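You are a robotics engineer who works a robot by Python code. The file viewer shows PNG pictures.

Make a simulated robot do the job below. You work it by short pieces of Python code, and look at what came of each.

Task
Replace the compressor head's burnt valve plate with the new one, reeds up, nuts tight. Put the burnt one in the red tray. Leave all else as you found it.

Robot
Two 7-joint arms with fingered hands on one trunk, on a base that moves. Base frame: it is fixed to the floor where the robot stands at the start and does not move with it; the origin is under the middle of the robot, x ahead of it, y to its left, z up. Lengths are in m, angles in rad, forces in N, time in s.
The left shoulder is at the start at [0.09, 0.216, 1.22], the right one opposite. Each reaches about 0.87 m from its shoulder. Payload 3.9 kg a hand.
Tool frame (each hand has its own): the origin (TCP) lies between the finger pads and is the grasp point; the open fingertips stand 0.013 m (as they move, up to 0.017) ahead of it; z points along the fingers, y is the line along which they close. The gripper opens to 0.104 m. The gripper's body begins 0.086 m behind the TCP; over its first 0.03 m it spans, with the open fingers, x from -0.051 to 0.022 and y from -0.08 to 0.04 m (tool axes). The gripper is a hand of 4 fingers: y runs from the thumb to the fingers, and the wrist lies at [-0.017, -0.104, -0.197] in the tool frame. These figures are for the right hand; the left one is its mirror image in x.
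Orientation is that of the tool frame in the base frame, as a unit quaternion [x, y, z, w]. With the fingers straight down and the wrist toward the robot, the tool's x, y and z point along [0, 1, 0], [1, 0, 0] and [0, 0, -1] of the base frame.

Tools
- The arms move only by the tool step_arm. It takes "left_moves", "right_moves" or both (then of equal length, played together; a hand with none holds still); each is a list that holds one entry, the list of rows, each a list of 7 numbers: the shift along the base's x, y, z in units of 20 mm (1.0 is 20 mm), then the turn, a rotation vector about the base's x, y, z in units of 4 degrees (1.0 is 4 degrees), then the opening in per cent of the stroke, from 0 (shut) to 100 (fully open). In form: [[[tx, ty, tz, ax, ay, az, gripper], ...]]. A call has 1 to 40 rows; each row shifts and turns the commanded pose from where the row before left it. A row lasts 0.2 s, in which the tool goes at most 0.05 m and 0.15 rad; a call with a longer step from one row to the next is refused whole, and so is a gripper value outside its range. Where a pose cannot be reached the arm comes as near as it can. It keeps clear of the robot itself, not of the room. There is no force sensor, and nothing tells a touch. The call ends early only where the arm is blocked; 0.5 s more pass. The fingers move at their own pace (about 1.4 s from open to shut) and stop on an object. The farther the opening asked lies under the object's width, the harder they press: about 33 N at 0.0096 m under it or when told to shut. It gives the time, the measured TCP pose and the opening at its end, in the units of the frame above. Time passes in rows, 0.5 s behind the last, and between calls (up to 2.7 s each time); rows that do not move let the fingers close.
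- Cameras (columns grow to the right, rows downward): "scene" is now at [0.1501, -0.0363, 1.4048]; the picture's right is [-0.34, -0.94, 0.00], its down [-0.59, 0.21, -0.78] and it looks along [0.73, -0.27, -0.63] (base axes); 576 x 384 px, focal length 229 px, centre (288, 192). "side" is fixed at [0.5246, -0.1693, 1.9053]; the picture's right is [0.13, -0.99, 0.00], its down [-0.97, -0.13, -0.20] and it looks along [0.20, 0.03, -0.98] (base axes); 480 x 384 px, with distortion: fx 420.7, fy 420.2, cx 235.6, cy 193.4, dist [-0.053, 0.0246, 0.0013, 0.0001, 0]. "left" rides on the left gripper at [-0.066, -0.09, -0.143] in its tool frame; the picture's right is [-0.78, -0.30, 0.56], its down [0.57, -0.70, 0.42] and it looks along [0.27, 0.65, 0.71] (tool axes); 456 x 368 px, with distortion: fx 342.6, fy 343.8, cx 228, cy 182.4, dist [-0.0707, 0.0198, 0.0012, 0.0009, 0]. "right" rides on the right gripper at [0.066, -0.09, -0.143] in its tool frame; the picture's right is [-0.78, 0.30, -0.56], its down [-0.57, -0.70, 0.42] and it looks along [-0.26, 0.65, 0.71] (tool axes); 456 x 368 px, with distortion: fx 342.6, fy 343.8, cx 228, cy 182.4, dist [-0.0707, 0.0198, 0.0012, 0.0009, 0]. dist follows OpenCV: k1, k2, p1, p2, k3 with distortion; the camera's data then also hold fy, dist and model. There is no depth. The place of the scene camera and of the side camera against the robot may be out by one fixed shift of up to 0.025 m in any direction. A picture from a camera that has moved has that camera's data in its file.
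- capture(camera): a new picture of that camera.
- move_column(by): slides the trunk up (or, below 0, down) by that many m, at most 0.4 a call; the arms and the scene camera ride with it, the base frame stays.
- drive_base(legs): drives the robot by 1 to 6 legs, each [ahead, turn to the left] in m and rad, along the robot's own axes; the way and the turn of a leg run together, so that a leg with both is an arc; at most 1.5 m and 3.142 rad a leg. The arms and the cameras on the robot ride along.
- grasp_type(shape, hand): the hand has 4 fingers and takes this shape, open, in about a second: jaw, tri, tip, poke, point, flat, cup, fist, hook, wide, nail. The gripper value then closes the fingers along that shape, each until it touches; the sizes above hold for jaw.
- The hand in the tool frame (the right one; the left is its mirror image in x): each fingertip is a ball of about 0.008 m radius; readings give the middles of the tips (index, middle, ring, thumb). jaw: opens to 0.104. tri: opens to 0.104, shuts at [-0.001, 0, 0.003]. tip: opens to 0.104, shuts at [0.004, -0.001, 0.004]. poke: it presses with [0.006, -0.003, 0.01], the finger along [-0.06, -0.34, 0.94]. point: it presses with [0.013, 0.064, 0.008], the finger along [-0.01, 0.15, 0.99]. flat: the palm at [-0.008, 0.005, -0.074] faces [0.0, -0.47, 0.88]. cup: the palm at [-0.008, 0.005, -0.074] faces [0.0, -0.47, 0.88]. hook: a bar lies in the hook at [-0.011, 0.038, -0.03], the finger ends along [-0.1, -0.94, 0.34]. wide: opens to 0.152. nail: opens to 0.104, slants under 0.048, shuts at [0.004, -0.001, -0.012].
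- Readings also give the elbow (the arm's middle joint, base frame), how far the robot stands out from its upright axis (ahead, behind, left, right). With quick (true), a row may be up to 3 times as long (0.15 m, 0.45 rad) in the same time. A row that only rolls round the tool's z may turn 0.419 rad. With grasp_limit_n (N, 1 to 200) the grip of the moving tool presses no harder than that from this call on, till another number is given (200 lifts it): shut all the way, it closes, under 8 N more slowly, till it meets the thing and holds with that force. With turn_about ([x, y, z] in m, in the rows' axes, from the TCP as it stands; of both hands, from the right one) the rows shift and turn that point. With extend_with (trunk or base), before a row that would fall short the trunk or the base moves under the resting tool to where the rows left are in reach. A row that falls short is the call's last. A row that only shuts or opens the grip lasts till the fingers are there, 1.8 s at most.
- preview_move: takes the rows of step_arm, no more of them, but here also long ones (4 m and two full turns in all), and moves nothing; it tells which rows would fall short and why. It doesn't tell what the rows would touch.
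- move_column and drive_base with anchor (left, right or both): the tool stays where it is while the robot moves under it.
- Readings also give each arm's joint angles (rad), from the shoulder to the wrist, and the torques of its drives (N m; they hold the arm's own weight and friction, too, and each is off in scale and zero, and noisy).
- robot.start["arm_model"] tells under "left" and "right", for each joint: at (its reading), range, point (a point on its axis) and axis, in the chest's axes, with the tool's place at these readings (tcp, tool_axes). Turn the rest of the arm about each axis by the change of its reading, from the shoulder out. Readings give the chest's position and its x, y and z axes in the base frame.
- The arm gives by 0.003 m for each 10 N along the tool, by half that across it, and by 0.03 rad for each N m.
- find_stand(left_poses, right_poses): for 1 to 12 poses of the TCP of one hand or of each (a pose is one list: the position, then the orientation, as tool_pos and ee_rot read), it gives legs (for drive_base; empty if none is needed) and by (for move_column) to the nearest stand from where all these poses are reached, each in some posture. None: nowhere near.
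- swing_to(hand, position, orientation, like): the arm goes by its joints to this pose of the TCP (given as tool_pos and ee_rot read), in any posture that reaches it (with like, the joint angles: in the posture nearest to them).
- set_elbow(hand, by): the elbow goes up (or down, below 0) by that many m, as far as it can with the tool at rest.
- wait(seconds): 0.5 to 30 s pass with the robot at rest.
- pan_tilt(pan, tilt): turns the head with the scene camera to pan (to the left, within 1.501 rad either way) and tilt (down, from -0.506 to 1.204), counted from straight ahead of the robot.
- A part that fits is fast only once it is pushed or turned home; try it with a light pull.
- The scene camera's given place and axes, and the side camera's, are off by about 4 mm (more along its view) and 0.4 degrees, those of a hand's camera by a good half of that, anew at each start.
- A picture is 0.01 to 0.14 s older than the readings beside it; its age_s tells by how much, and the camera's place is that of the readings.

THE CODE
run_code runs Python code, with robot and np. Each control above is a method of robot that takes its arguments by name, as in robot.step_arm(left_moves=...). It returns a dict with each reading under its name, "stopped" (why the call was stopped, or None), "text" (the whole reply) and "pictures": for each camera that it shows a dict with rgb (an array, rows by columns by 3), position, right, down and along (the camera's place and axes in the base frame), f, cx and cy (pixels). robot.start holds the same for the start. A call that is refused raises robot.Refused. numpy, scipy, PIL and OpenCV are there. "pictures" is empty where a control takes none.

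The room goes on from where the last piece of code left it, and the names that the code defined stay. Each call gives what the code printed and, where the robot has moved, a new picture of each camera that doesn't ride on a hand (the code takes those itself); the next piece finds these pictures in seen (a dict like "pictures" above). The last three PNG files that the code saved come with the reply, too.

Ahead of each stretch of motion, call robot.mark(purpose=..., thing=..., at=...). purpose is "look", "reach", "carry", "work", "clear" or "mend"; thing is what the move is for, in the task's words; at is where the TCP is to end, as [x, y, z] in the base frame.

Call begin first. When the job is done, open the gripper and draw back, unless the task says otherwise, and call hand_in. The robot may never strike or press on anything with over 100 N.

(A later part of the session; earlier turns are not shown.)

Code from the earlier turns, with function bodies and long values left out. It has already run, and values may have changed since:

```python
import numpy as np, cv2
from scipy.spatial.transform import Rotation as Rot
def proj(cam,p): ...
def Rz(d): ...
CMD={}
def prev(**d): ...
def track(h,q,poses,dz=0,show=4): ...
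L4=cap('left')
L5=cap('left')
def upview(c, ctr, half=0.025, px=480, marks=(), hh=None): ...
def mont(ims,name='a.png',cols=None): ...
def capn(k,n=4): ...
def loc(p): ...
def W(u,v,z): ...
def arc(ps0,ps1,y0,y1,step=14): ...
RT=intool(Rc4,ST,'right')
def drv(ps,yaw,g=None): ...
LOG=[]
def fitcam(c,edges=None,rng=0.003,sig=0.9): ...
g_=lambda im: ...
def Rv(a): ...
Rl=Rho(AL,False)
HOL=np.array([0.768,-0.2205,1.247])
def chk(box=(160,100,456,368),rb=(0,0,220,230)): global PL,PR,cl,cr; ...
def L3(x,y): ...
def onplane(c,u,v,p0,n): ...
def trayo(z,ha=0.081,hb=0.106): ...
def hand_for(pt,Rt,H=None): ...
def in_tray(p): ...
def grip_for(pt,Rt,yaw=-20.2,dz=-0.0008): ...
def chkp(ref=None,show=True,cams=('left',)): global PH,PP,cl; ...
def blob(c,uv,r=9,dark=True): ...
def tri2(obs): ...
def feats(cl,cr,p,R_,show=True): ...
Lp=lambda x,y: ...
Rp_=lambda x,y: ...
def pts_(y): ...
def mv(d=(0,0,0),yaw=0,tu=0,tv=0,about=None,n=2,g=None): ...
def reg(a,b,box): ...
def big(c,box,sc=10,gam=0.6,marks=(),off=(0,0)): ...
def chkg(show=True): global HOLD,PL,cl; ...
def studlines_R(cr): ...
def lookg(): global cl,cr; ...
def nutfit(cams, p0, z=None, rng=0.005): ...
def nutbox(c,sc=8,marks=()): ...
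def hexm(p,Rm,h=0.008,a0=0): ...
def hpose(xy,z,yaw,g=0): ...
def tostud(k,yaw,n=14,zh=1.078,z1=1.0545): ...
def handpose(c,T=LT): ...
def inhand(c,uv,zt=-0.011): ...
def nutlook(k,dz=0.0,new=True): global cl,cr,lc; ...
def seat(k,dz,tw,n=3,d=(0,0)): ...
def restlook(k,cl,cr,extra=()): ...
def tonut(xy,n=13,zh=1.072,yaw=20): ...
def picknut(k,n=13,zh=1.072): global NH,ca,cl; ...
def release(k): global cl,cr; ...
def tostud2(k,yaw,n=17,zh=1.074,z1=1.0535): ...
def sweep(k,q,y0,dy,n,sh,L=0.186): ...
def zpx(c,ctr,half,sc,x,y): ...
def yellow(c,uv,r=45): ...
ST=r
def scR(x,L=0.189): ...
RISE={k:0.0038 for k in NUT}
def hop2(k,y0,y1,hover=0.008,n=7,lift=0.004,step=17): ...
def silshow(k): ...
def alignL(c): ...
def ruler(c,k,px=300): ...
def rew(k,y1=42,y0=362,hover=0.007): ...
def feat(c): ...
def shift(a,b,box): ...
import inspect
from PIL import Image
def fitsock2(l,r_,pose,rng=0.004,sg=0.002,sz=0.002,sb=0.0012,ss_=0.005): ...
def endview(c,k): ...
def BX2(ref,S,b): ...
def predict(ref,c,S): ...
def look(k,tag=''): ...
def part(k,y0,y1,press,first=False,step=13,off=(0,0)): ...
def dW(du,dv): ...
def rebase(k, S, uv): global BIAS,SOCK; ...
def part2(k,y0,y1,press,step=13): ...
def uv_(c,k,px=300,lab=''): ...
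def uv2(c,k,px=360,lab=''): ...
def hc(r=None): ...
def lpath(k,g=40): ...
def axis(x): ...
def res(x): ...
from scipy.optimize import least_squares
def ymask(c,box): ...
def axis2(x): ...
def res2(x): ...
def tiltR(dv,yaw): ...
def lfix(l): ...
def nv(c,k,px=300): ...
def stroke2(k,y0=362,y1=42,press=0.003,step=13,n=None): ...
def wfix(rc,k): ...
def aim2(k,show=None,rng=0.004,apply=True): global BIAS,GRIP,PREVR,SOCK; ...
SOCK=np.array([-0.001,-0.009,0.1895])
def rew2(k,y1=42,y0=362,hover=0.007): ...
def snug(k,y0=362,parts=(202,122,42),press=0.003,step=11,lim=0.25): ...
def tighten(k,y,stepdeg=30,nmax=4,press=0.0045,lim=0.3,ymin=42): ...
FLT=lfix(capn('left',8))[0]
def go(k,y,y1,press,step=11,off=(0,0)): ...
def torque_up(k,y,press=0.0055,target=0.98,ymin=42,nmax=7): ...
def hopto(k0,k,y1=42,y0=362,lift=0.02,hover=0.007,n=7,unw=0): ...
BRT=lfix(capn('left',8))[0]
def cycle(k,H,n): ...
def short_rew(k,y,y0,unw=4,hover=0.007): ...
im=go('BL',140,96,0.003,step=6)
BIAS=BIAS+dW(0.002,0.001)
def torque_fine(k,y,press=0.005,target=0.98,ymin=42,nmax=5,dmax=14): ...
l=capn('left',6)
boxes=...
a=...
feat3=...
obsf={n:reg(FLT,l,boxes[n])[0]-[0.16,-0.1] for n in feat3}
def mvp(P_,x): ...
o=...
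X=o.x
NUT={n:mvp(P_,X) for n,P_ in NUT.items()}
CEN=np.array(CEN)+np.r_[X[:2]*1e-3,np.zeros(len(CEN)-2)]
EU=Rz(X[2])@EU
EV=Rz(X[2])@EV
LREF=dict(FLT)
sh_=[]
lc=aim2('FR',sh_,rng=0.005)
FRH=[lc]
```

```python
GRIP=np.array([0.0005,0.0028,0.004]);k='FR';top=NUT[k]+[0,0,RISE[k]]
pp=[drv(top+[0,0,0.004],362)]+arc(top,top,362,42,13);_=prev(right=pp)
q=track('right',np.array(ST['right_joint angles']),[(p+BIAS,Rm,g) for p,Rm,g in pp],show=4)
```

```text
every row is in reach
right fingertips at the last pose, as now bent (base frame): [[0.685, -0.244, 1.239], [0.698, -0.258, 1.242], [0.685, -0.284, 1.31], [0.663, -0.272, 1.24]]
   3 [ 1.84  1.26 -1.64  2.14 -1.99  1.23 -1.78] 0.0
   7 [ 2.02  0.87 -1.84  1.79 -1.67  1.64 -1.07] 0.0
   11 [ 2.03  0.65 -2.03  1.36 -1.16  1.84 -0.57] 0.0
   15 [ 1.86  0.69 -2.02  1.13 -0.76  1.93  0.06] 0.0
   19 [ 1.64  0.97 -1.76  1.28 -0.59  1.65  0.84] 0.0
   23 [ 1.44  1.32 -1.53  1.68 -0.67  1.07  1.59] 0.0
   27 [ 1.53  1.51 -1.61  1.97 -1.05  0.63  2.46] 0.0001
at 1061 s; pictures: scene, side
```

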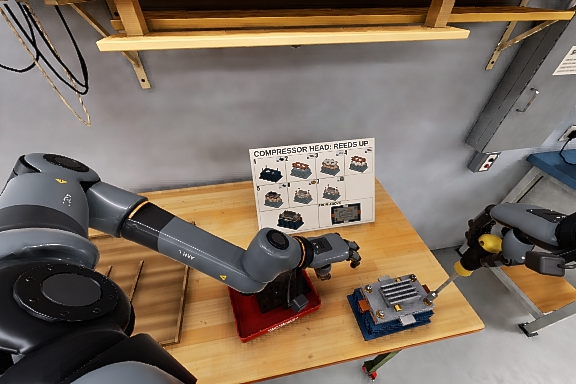

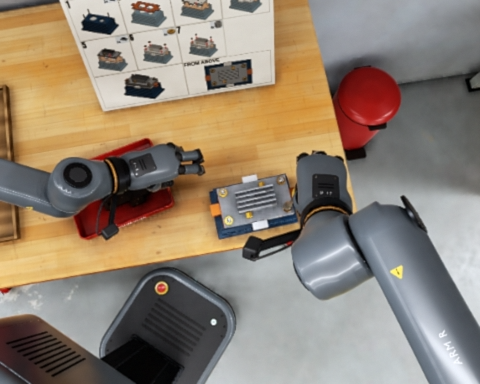

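```python
robot.mark(purpose='work',thing='front right nut',at=[float(x) for x in drv(NUT['FR'],42)[0]])
try: cycle('FR',FRH,1)
except robot.Refused as e: print('refused',e,CMD['right'],RISE)
```

```text
end socket by hand pose [1.8 3.  1.6] fit 17 1 rot err [ 0.24 -0.21  0.22] tau [13.78, 0.06, 6.19, -2.57, 1.0, -0.44, 0.11] w 0.0177
sock [ 26.6 -11.7 195.2] grip [0.5 3.6] sh [-0.6  0.1] -26.3 fix r [-0.3 -1.2] 18 [ 0.4 -0.6] 0.25 l [-0.5 -0.2 -1. ] 1.0 bias [ 3.6 -7.9 -2.5] tips [ 19.1  17.8 -16.5] 0.0177 off [-1.1  3.6  9.2]
     [-0.5  2.3] [  8.3  19.1 -11.5  17.8   2.4 -16.5] 2.71
at 1072 s; pictures: scene, side, a.png
```

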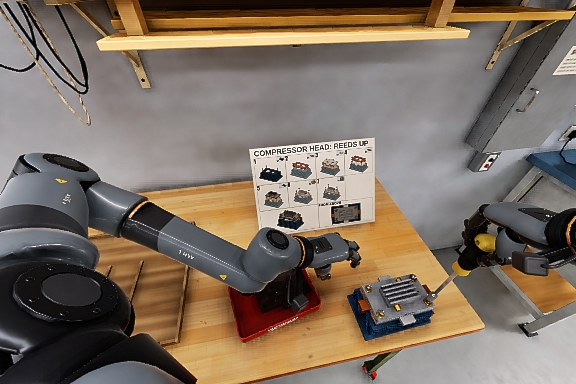

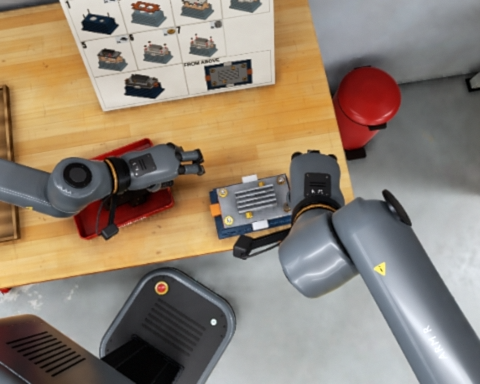

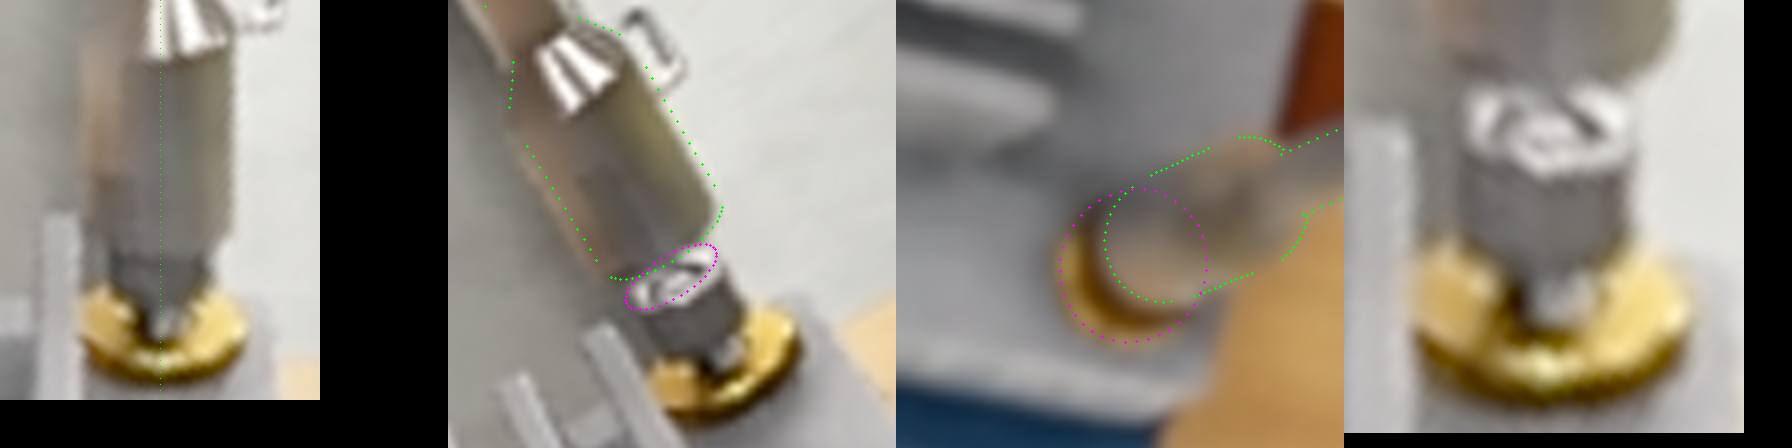

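```python
exec(inspect.getsource(cycle).replace('>-26.5','>-24.5'))
try: cycle('FR',FRH,2)
except robot.Refused as e: print('refused',e,CMD['right'],RISE)
mont([nv(c_,'FR',px=400) for c_ in FRH],'b.png')
```

```text
end socket by hand pose [1.6 0.7 0. ] fit 17 1 rot err [ 0.12 -0.24  0.33] tau [16.57, 0.88, 7.92, -2.7, 1.42, -1.12, 0.08] w 0.0175
sock [ 26.9 -13.6 195.4] grip [0.5 3.8] sh [-0.  0.] -26.7 fix r [ 0.4 -1.2] 17 [ 0.5 -0.5] 0.27 l [-0.4 -0.1 -0.9] 0.99 bias [ 5.6 -8.7 -1.5] tips [ 18.4  17.8 -17. ] 0.0175 off [-0.  -0.5  9.4]
     [-1.   1.9] [  8.6  18.4 -11.5  17.8   1.7 -17. ] 1.82
end socket by hand pose [0.6 3.  0.7] fit 17 1 rot err [ 0.06 -0.29  0.11] tau [13.56, -0.09, 5.88, -2.15, 0.69, -0.35, 0.18] w 0.0177
sock [ 26.  -13.5 195.6] grip [-0.1  2.7] sh [-0.1 -0.1] -27.1 fix r [ 1.5 -0.5] 17 [ 0.3 -0.4] 0.28 l [0.  0.4 0.2] 1.0 bias [ 4.1 -8.8 -0.8] tips [ 18.4  17.8 -17.3] 0.0181 off [-1.7 -0.5  8.6]
     [-1.   1.8] [  8.6  18.4 -11.5  17.8   0.7 -17.3] 0.93
at 1095 s; pictures: scene, side, a.png, b.png
```

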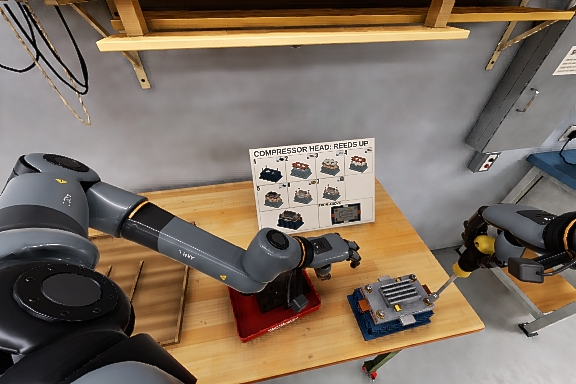

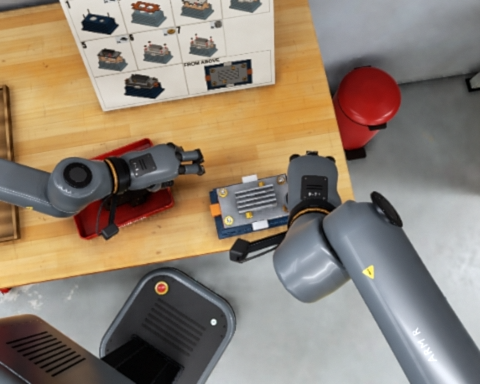

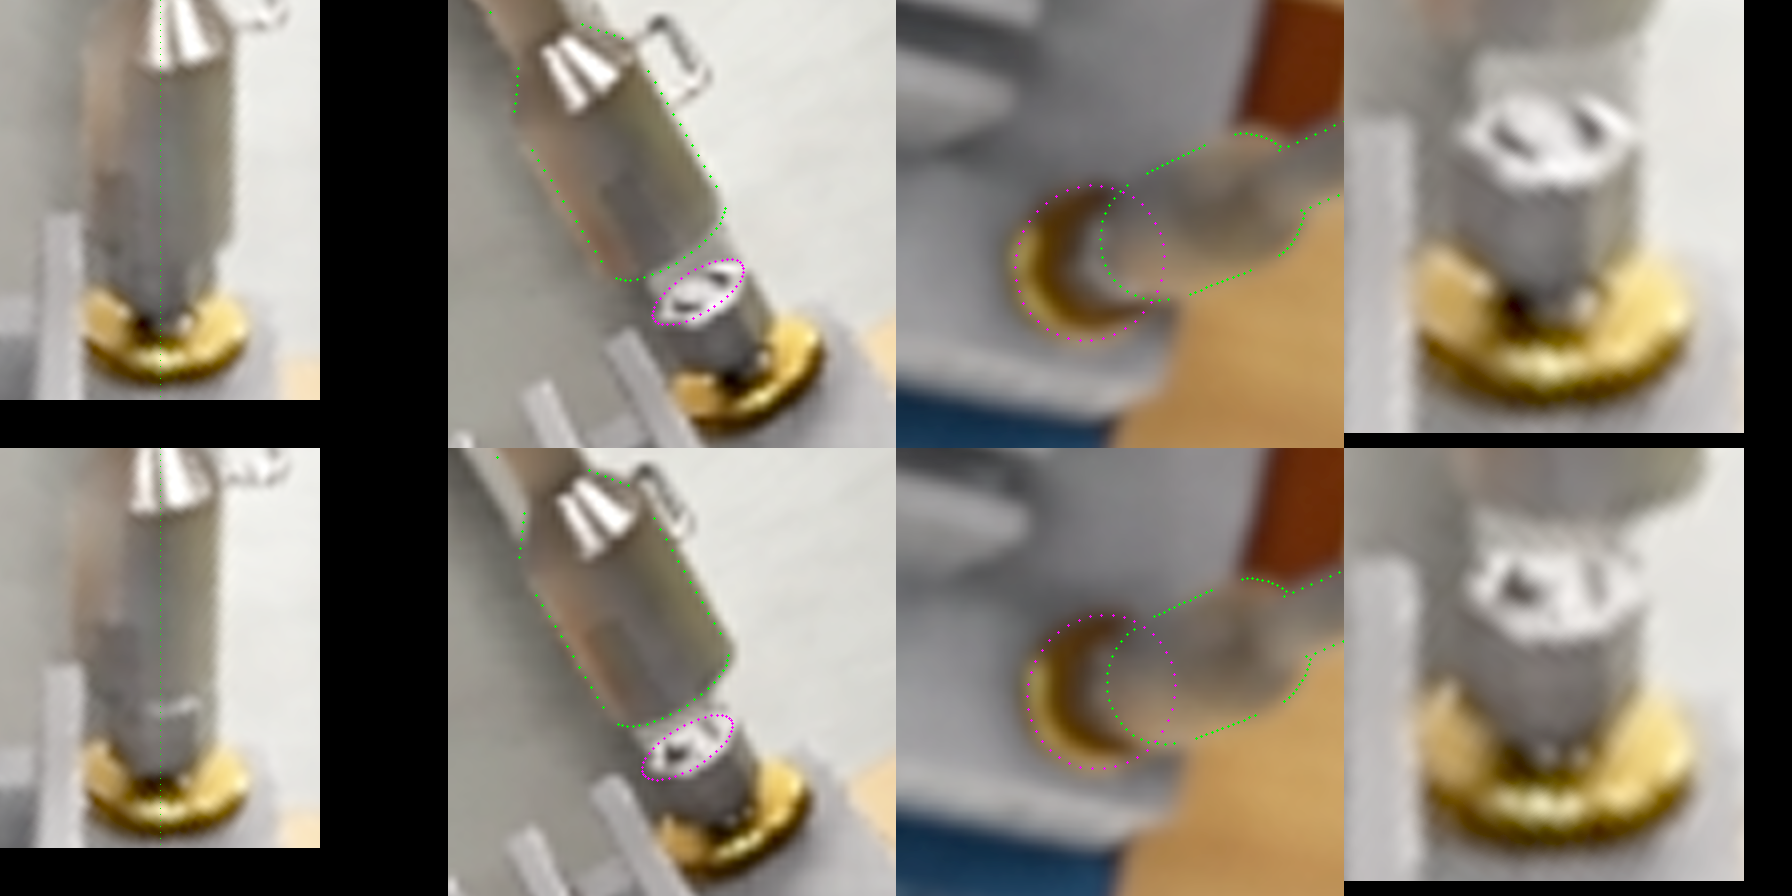

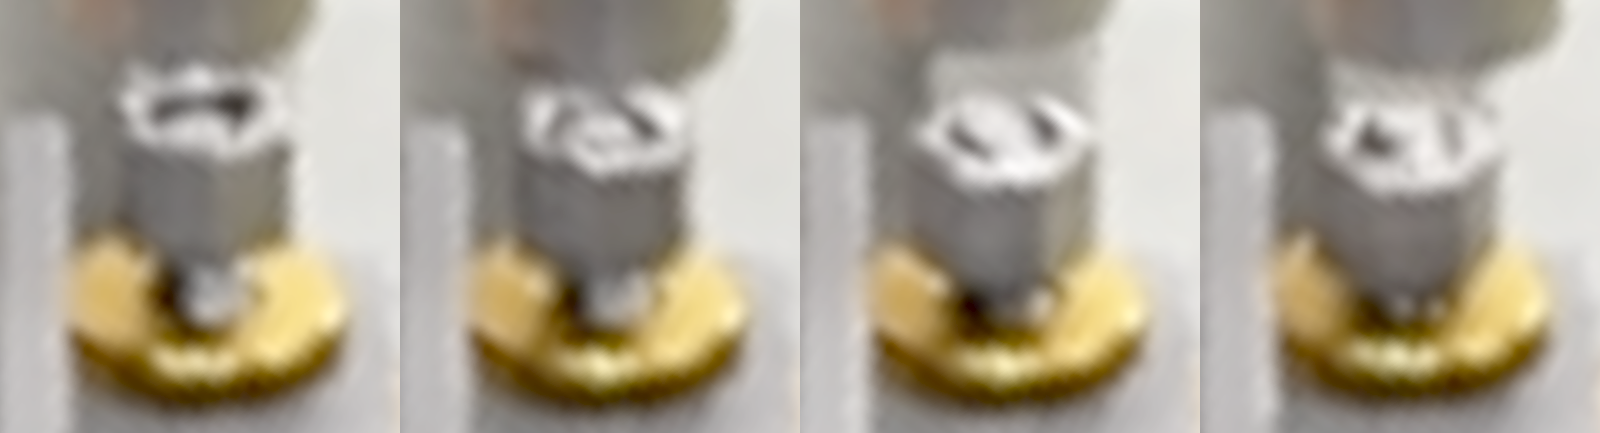

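```python
RISE['FR']=0.0014
cycle('FR',FRH,1)
mont([nv(c_,'FR',px=380) for c_ in FRH],'b.png')
```

```text
end socket by hand pose [1.  1.1 1. ] fit 17 1 rot err [-0.11 -0.29  0.12] tau [14.09, -0.18, 6.17, -2.44, 0.82, -0.39, 0.13] w 0.0184
sock [ 26.9 -12.5 197.3] grip [-0.2  3.5] sh [-0.1  0.4] -27.4 fix r [0.5 1. ] 17 [ 0.7 -0.6] 0.28 l [ 0.  -1.6 -1.3] 0.99 bias [ 4.  -9.   1.2] tips [ 18.4  17.8 -16.5] 0.018 off [1.2 0.1 7.7]
     [-1.   2.1] [  8.6  18.4 -11.5  17.8   2.2 -16.5] 0.51
at 1106 s; pictures: scene, side, a.png, b.png
```

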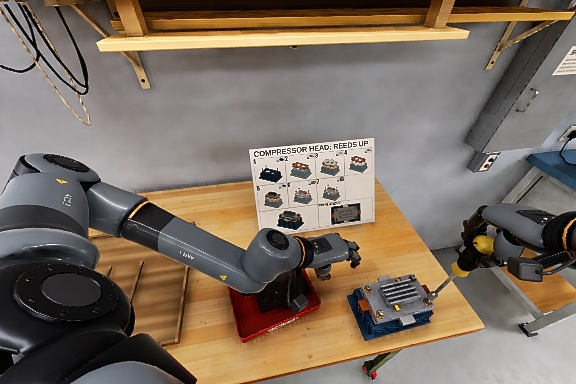

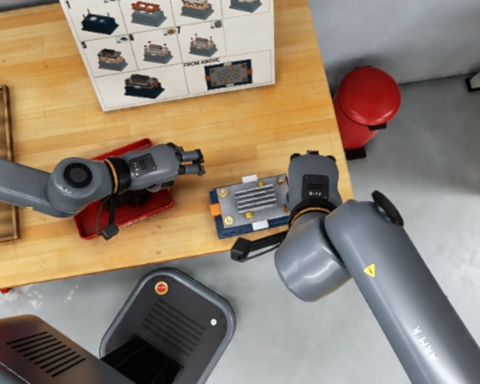

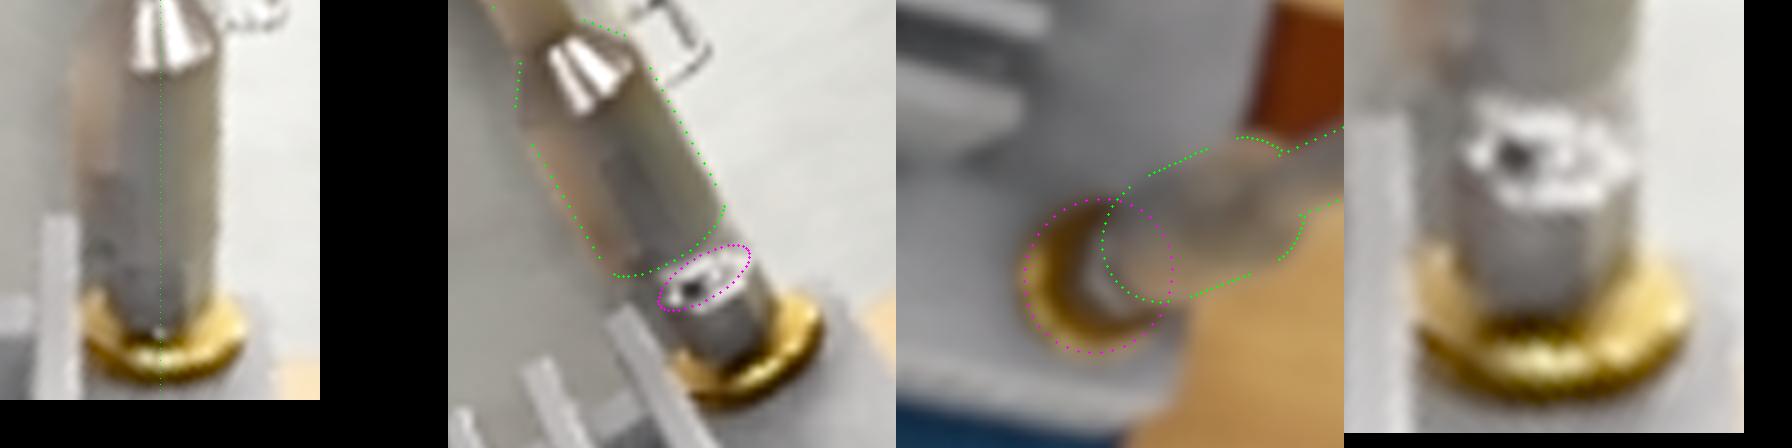

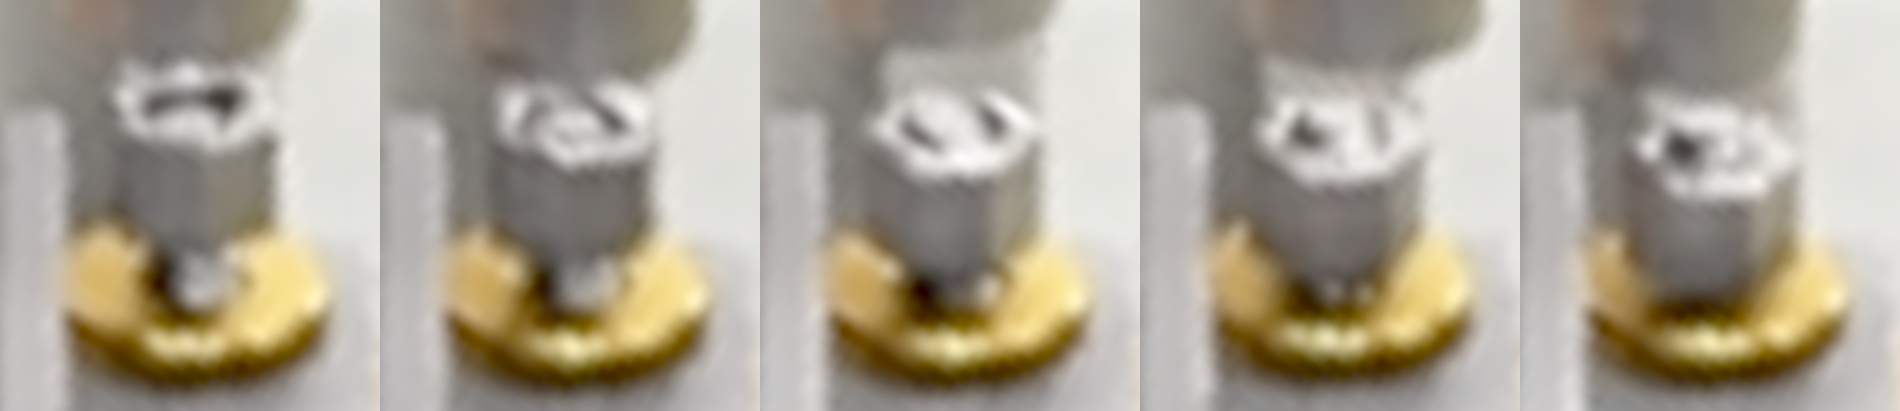

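```python
RISE['FR']=0.0003
out,y=snug('FR',parts=(212,),press=0.0035);mont(out[0])
```

```text
212 socket by hand pose [ 0.4  4.9 -0.6] fit 18 1 rot err [-0.03 -0.23  0.79] tau [18.94, 5.72, 4.7, -3.95, 0.78, 0.21, 0.09] w 0.0181
     [-0.8  2.2] [ 19.   17.8 -16.5] None
at 1110 s; pictures: scene, side, a.png
```

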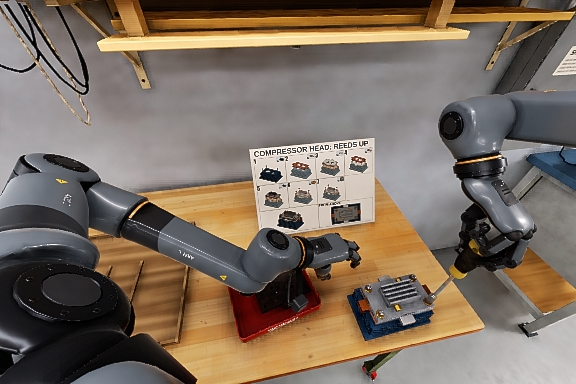

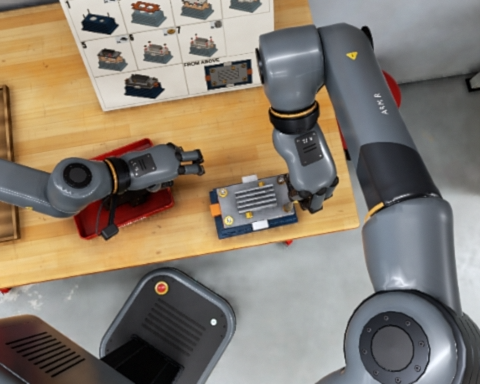

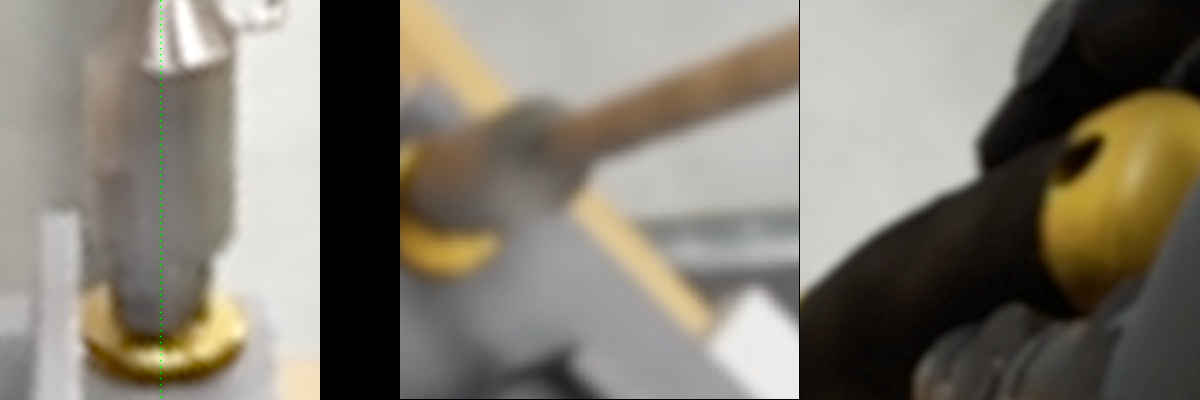

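```python
exec(inspect.getsource(look).replace('(70,275,127,332)','(55,272,112,329)'))
RISE['FR']=0.0;BIAS=BIAS+dW(0.0004,0.0035)
im=go('FR',212,132,0.0032,step=9);mont(im)
```

```text
Traceback (most recent call last):
  File "code389", line 1, in <module>
    exec(inspect.getsource(look).replace('(70,275,127,332)','(55,272,112,329)'))
         ~~~~~~~~~~~~~~~~~^^^^^^
OSError: could not get source code
at 1110 s; pictures: none, as the robot has not moved
```

```python
def look(k,tag=''):
    l=capn('left',3);r_=capn('right',3);ph,Rh=handpose(r_,RT)
    rc,d,fc=fitcam(r_,rng=0.004);ph=ph+d;lc,dl,fl=lfix(l)
    ps=ph+Rh@SOCK;e=np.degrees(Rot.from_matrix(Rh@CMD['right'][1].T).as_rotvec())
    print(tag,'socket by hand pose',np.round((loc(ps)-loc(NUT[k]))*1e3,1),'fit',round(fc),'l',np.round(dl*1e3,1),'rot err',np.round(e,2),'tau',ST['right_joint torques'],'w',ST['right_width'])
    a=g_(upview(lc,NUT[k]+[0,0,0.004],half=0.016,px=320,hh=0.02));a[:,160:161:1][::6]=(0,255,0)
    u,v=np.ravel(proj(dict(RT),SOCK[None])).astype(int)
    return [a,big(r_,(u-26,v-28,u+31,v+29),sc=7,gam=0.8),big(r_,(165,175,265,275),sc=4,gam=0.8)],lc,r_
RISE['FR']=0.0;BIAS=BIAS+dW(0.0004,0.0035)
im=go('FR',212,132,0.0032,step=9);mont(im)
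```

```text
132 socket by hand pose [ 0.3 -0.6 -0.2] fit 13 l [ 0.4 -1.8 -1.6] rot err [ 0.05 -0.19  0.6 ] tau [19.59, 4.07, 5.18, -3.14, 0.78, 0.05, 0.12] w 0.0181
     [-1.9  1.8] [  8.5  17.3 -11.5  17.8   2.2 -16.5] None
at 1113 s; pictures: scene, side, a.png
```

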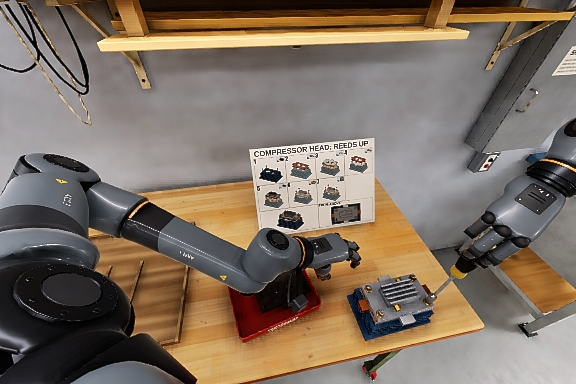

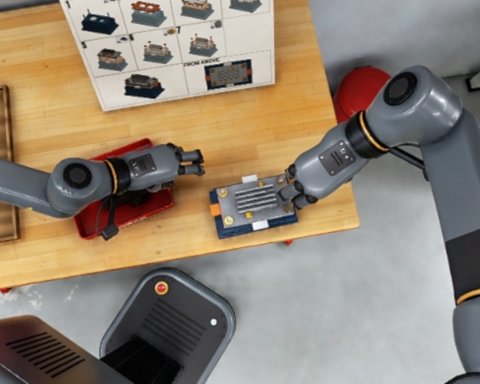

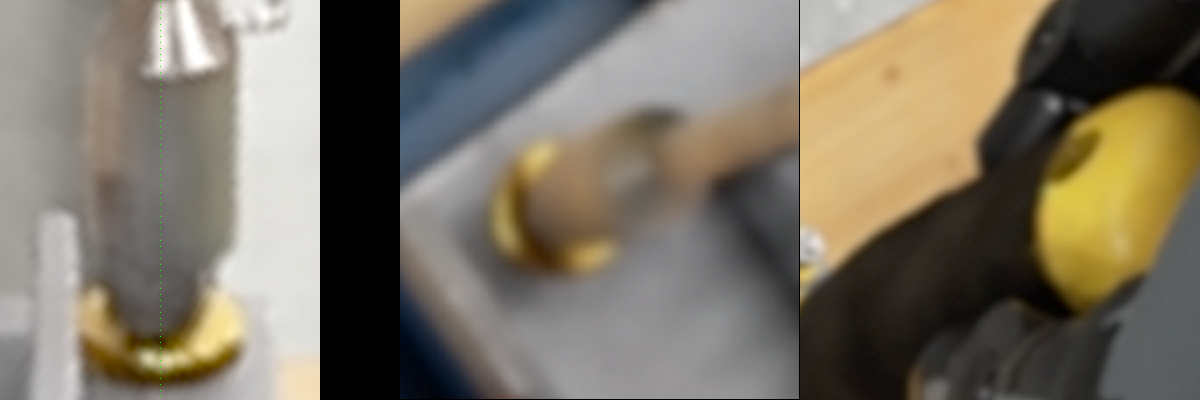

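```python
im=go('FR',132,46,0.0032,step=9);mont(im)
```

```text
46 socket by hand pose [ 0.5 -1.2 -3.5] fit 17 l [ 0.5 -0.7 -1.6] rot err [ 0.08 -0.01  0.63] tau [15.96, 1.48, 8.16, -3.05, 1.45, -1.3, 0.2] w 0.0177
     [-1.9  1.6] [  8.5  17.3 -11.5  17.8   0.8 -17. ] None
at 1116 s; pictures: scene, side, a.png
```

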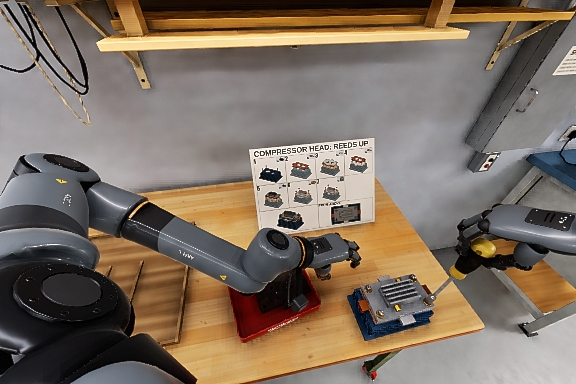

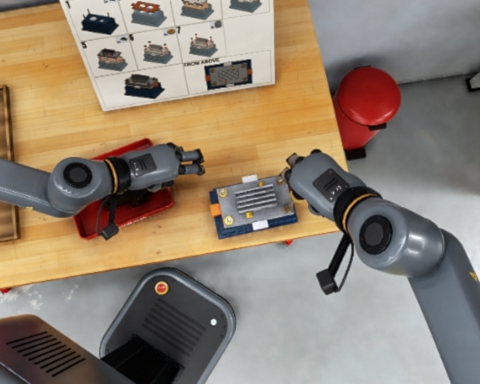

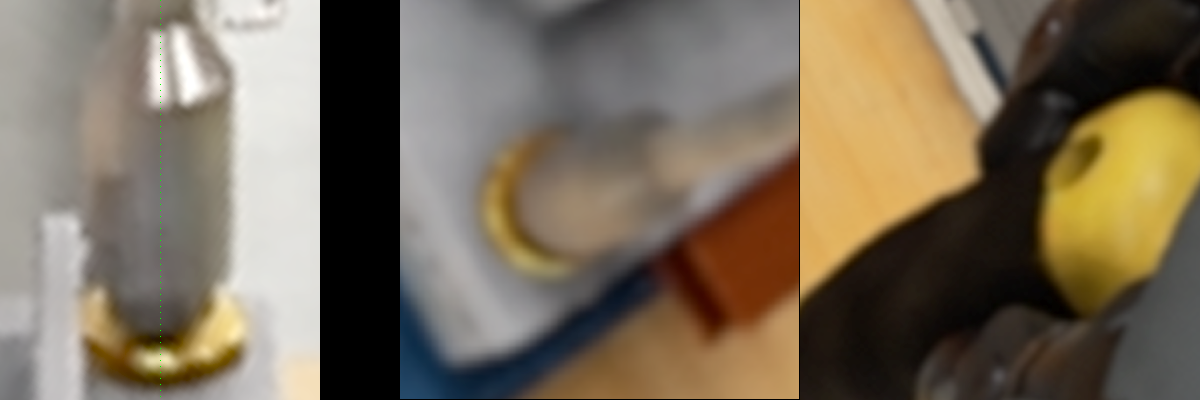

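```python
sh_=short_rew('FR',46,300,unw=3);FRH.append(LOG[-1][0]);print(hc());mont(sh_+[nv(FRH[-1],'FR',px=400)])
```

```text
sock [ 26.7 -13.5 197.9] grip [-1.2  2.5] sh [-0.2 -0.1] -26.5 fix r [1.2 1.1] 18 [ 0.4 -0.6] 0.23 l [ 0.5 -0.5 -1.6] 0.99 bias [ 4.  -9.5  0.4] tips [ 17.3  17.8 -16.9] 0.0177 off [-1.2 -3.   5.6]
(array([-0.0019,  0.0015]), np.float64(0.018886080338606403))
at 1121 s; pictures: scene, side, a.png
```

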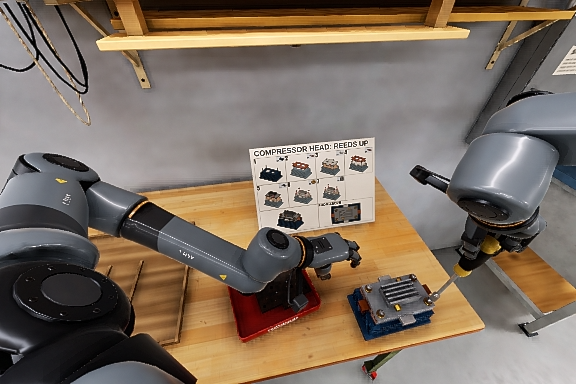

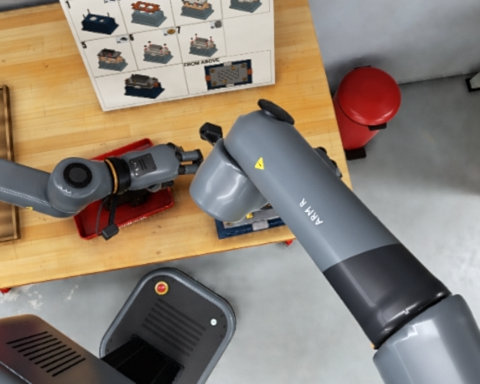

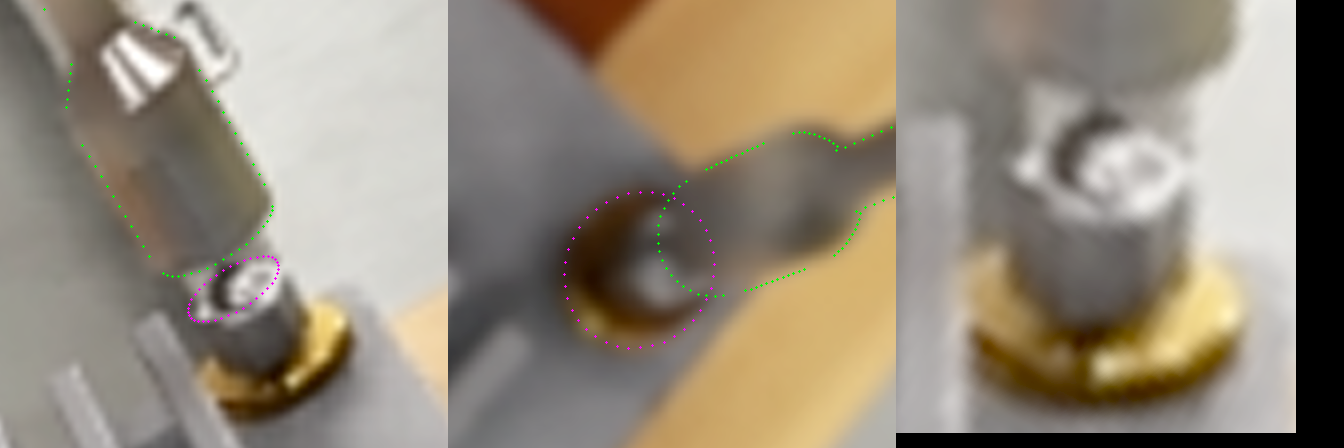

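```python
SOCK=SOCK+[0.0005,0.0006,0]
out,y=snug('FR',y0=300,parts=(262,),press=0.0035,step=7);mont(out[0])
```

```text
262 socket by hand pose [ 0.3  2.2 -0.4] fit 18 l [ 0.5 -0.5 -1.7] rot err [-0.22  0.    0.45] tau [17.41, 5.08, 4.82, -4.02, 0.43, 0.45, 0.07] w 0.0178
     [-1.9  1.5] [ 17.3  17.8 -16.9] None
at 1124 s; pictures: scene, side, a.png
```

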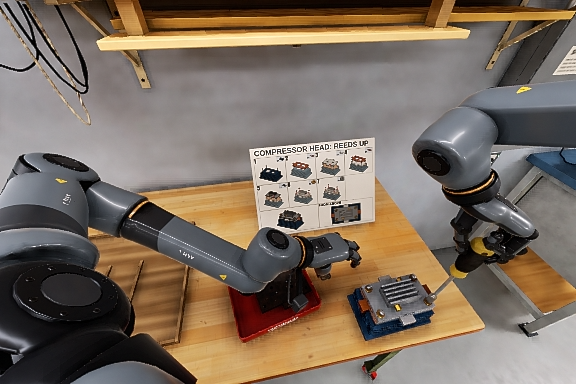

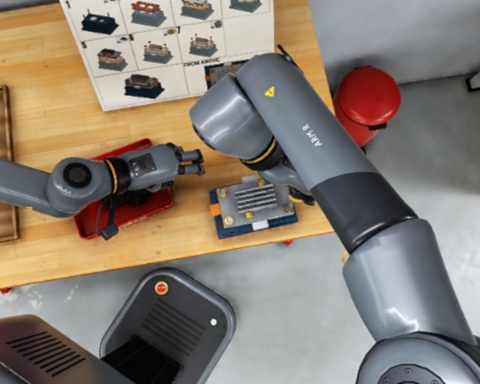

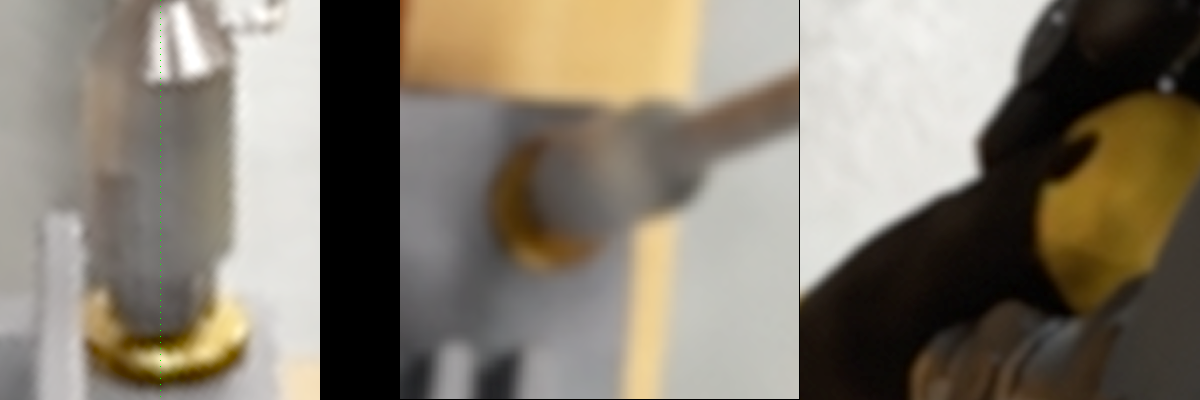

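```python
BIAS=BIAS+dW(0.0,0.0018)
im=go('FR',262,206,0.0032,step=7);mont(im)
```

```text
206 socket by hand pose [-0.7  0.9 -4.2] fit 18 l [ 0.5 -0.6 -1.6] rot err [0.04 0.05 0.78] tau [21.13, 6.51, 4.99, -5.18, 1.04, 1.12, 0.25] w 0.0178
     [-1.9  1.7] [  8.5  17.3 -11.5  17.8   1.  -16.8] None
at 1126 s; pictures: scene, side, a.png
```

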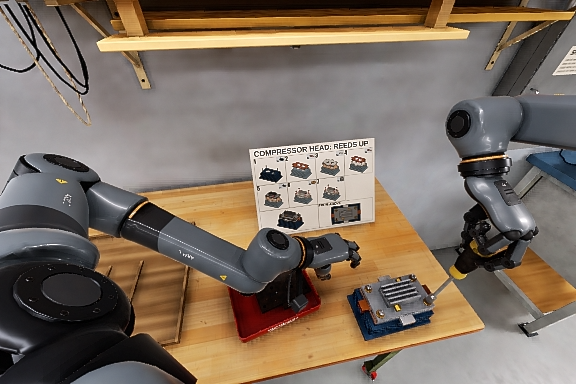

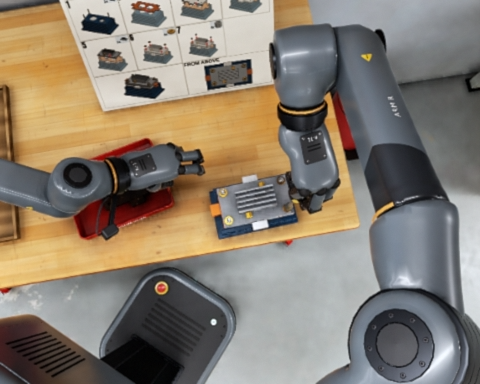

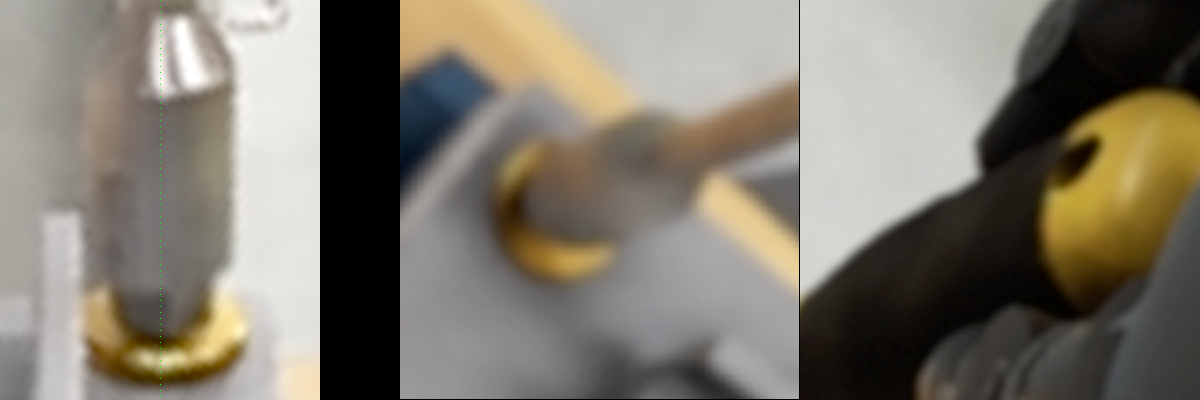

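```python
out,y=torque_up('FR',206,press=0.0058,target=0.96,ymin=46,nmax=5);print(y);mont([o_[0] for o_ in out]+[o_[1][:,:380] for o_ in out],cols=len(out))
```

```text
168 socket by hand pose [-1.5  0.9 -3. ] fit 17 l [ 0.5 -0.6 -1.6] rot err [-0.06  0.34  0.89] tau [20.73, 5.72, 4.87, -4.44, 1.18, 0.52, 0.41] w 0.0181
     [-3.3  2.3] [  8.3  16.9 -10.5  19.5  -1.1 -16.3] None
144 socket by hand pose [-1.3  1.4 -3.5] fit 16 l [ 0.1  0.2 -0.8] rot err [-0.05  0.3   1.28] tau [19.68, 5.56, 5.43, -3.91, 1.34, 0.0, 0.49] w 0.018
     [-4.4  1.9] [  8.3  16.9 -11.4  20.3  -1.5 -17.5] None
120 socket by hand pose [ 0.4  1.6 -3.6] fit 12 l [ 0.2  0.1 -0.9] rot err [0.03 0.08 1.74] tau [18.6, 4.71, 6.07, -4.35, 1.62, -0.32, 0.7] w 0.0179
     [-4.4  1.9] [  8.3  16.9 -11.4  20.3  -1.5 -17.5] None
105 socket by hand pose [-1.5  0.5 -1.4] fit 14 l [ 0.3  0.1 -0.9] rot err [0.1  0.12 2.06] tau [18.09, 3.91, 5.79, -4.17, 1.75, -0.62, 1.05] w 0.0179
     [-4.5  1.4] [  8.3  16.9 -11.4  20.3  -2.3 -18.6] None
105
at 1131 s; pictures: scene, side, a.png
```

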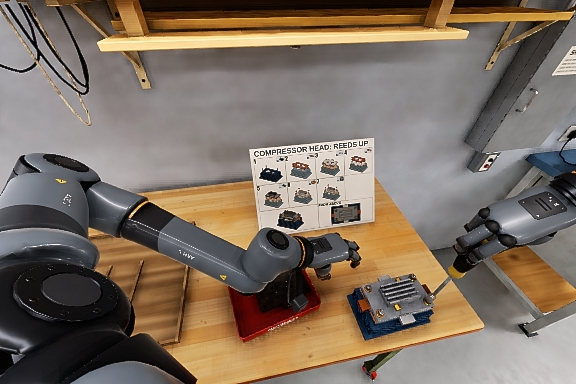

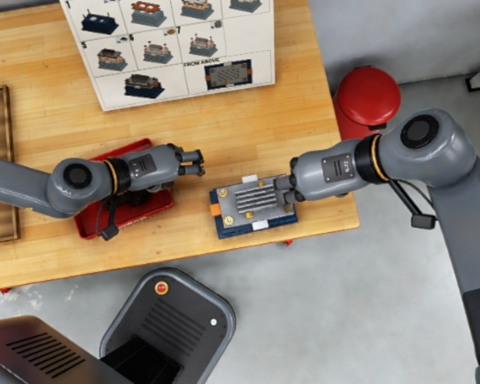

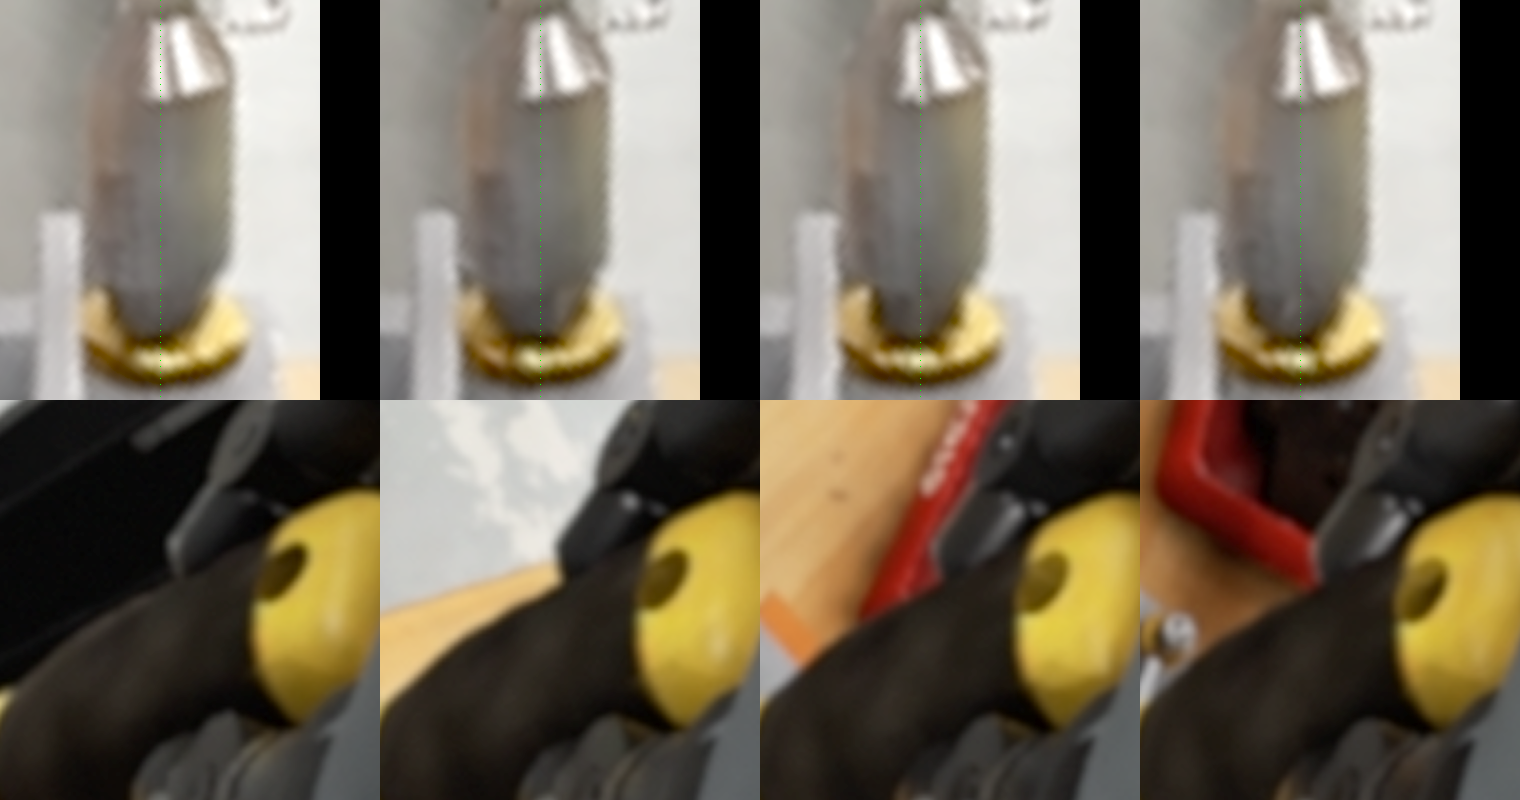

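```python
for n in ['DRVL','DRVREST']:
    v=globals().get(n);print(n,type(v),(list(v.keys()) if isinstance(v,dict) else v if not isinstance(v,(list,tuple)) else [type(x) for x in v]))
mont([cv2.resize(c_['rgb'],None,fx=2,fy=2,interpolation=cv2.INTER_CUBIC) for c_ in (L4,L5)],'a.png')
st=robot.start['pictures'];sd=capn('side',3);sc_=capn('scene',3);print({k_:v['rgb'].shape for k_,v in st.items()})
mont([cv2.resize(st['side']['rgb'],None,fx=2,fy=2,interpolation=cv2.INTER_CUBIC),cv2.resize(sd['rgb'],None,fx=2,fy=2,interpolation=cv2.INTER_CUBIC)],'b.png')
print(HOL,Rl)
```

```text
DRVL <class 'dict'> ['l', 'pose']
DRVREST <class 'dict'> ['l', 'pose']
{'scene': (384, 576, 3), 'right': (368, 456, 3), 'left': (368, 456, 3), 'side': (384, 480, 3)}
[ 0.768  -0.2205  1.247 ] [[ 0.      0.9994 -0.0349]
 [ 0.     -0.0349 -0.9994]
 [-1.      0.      0.    ]]
at 1131 s; pictures: a.png, b.png
```

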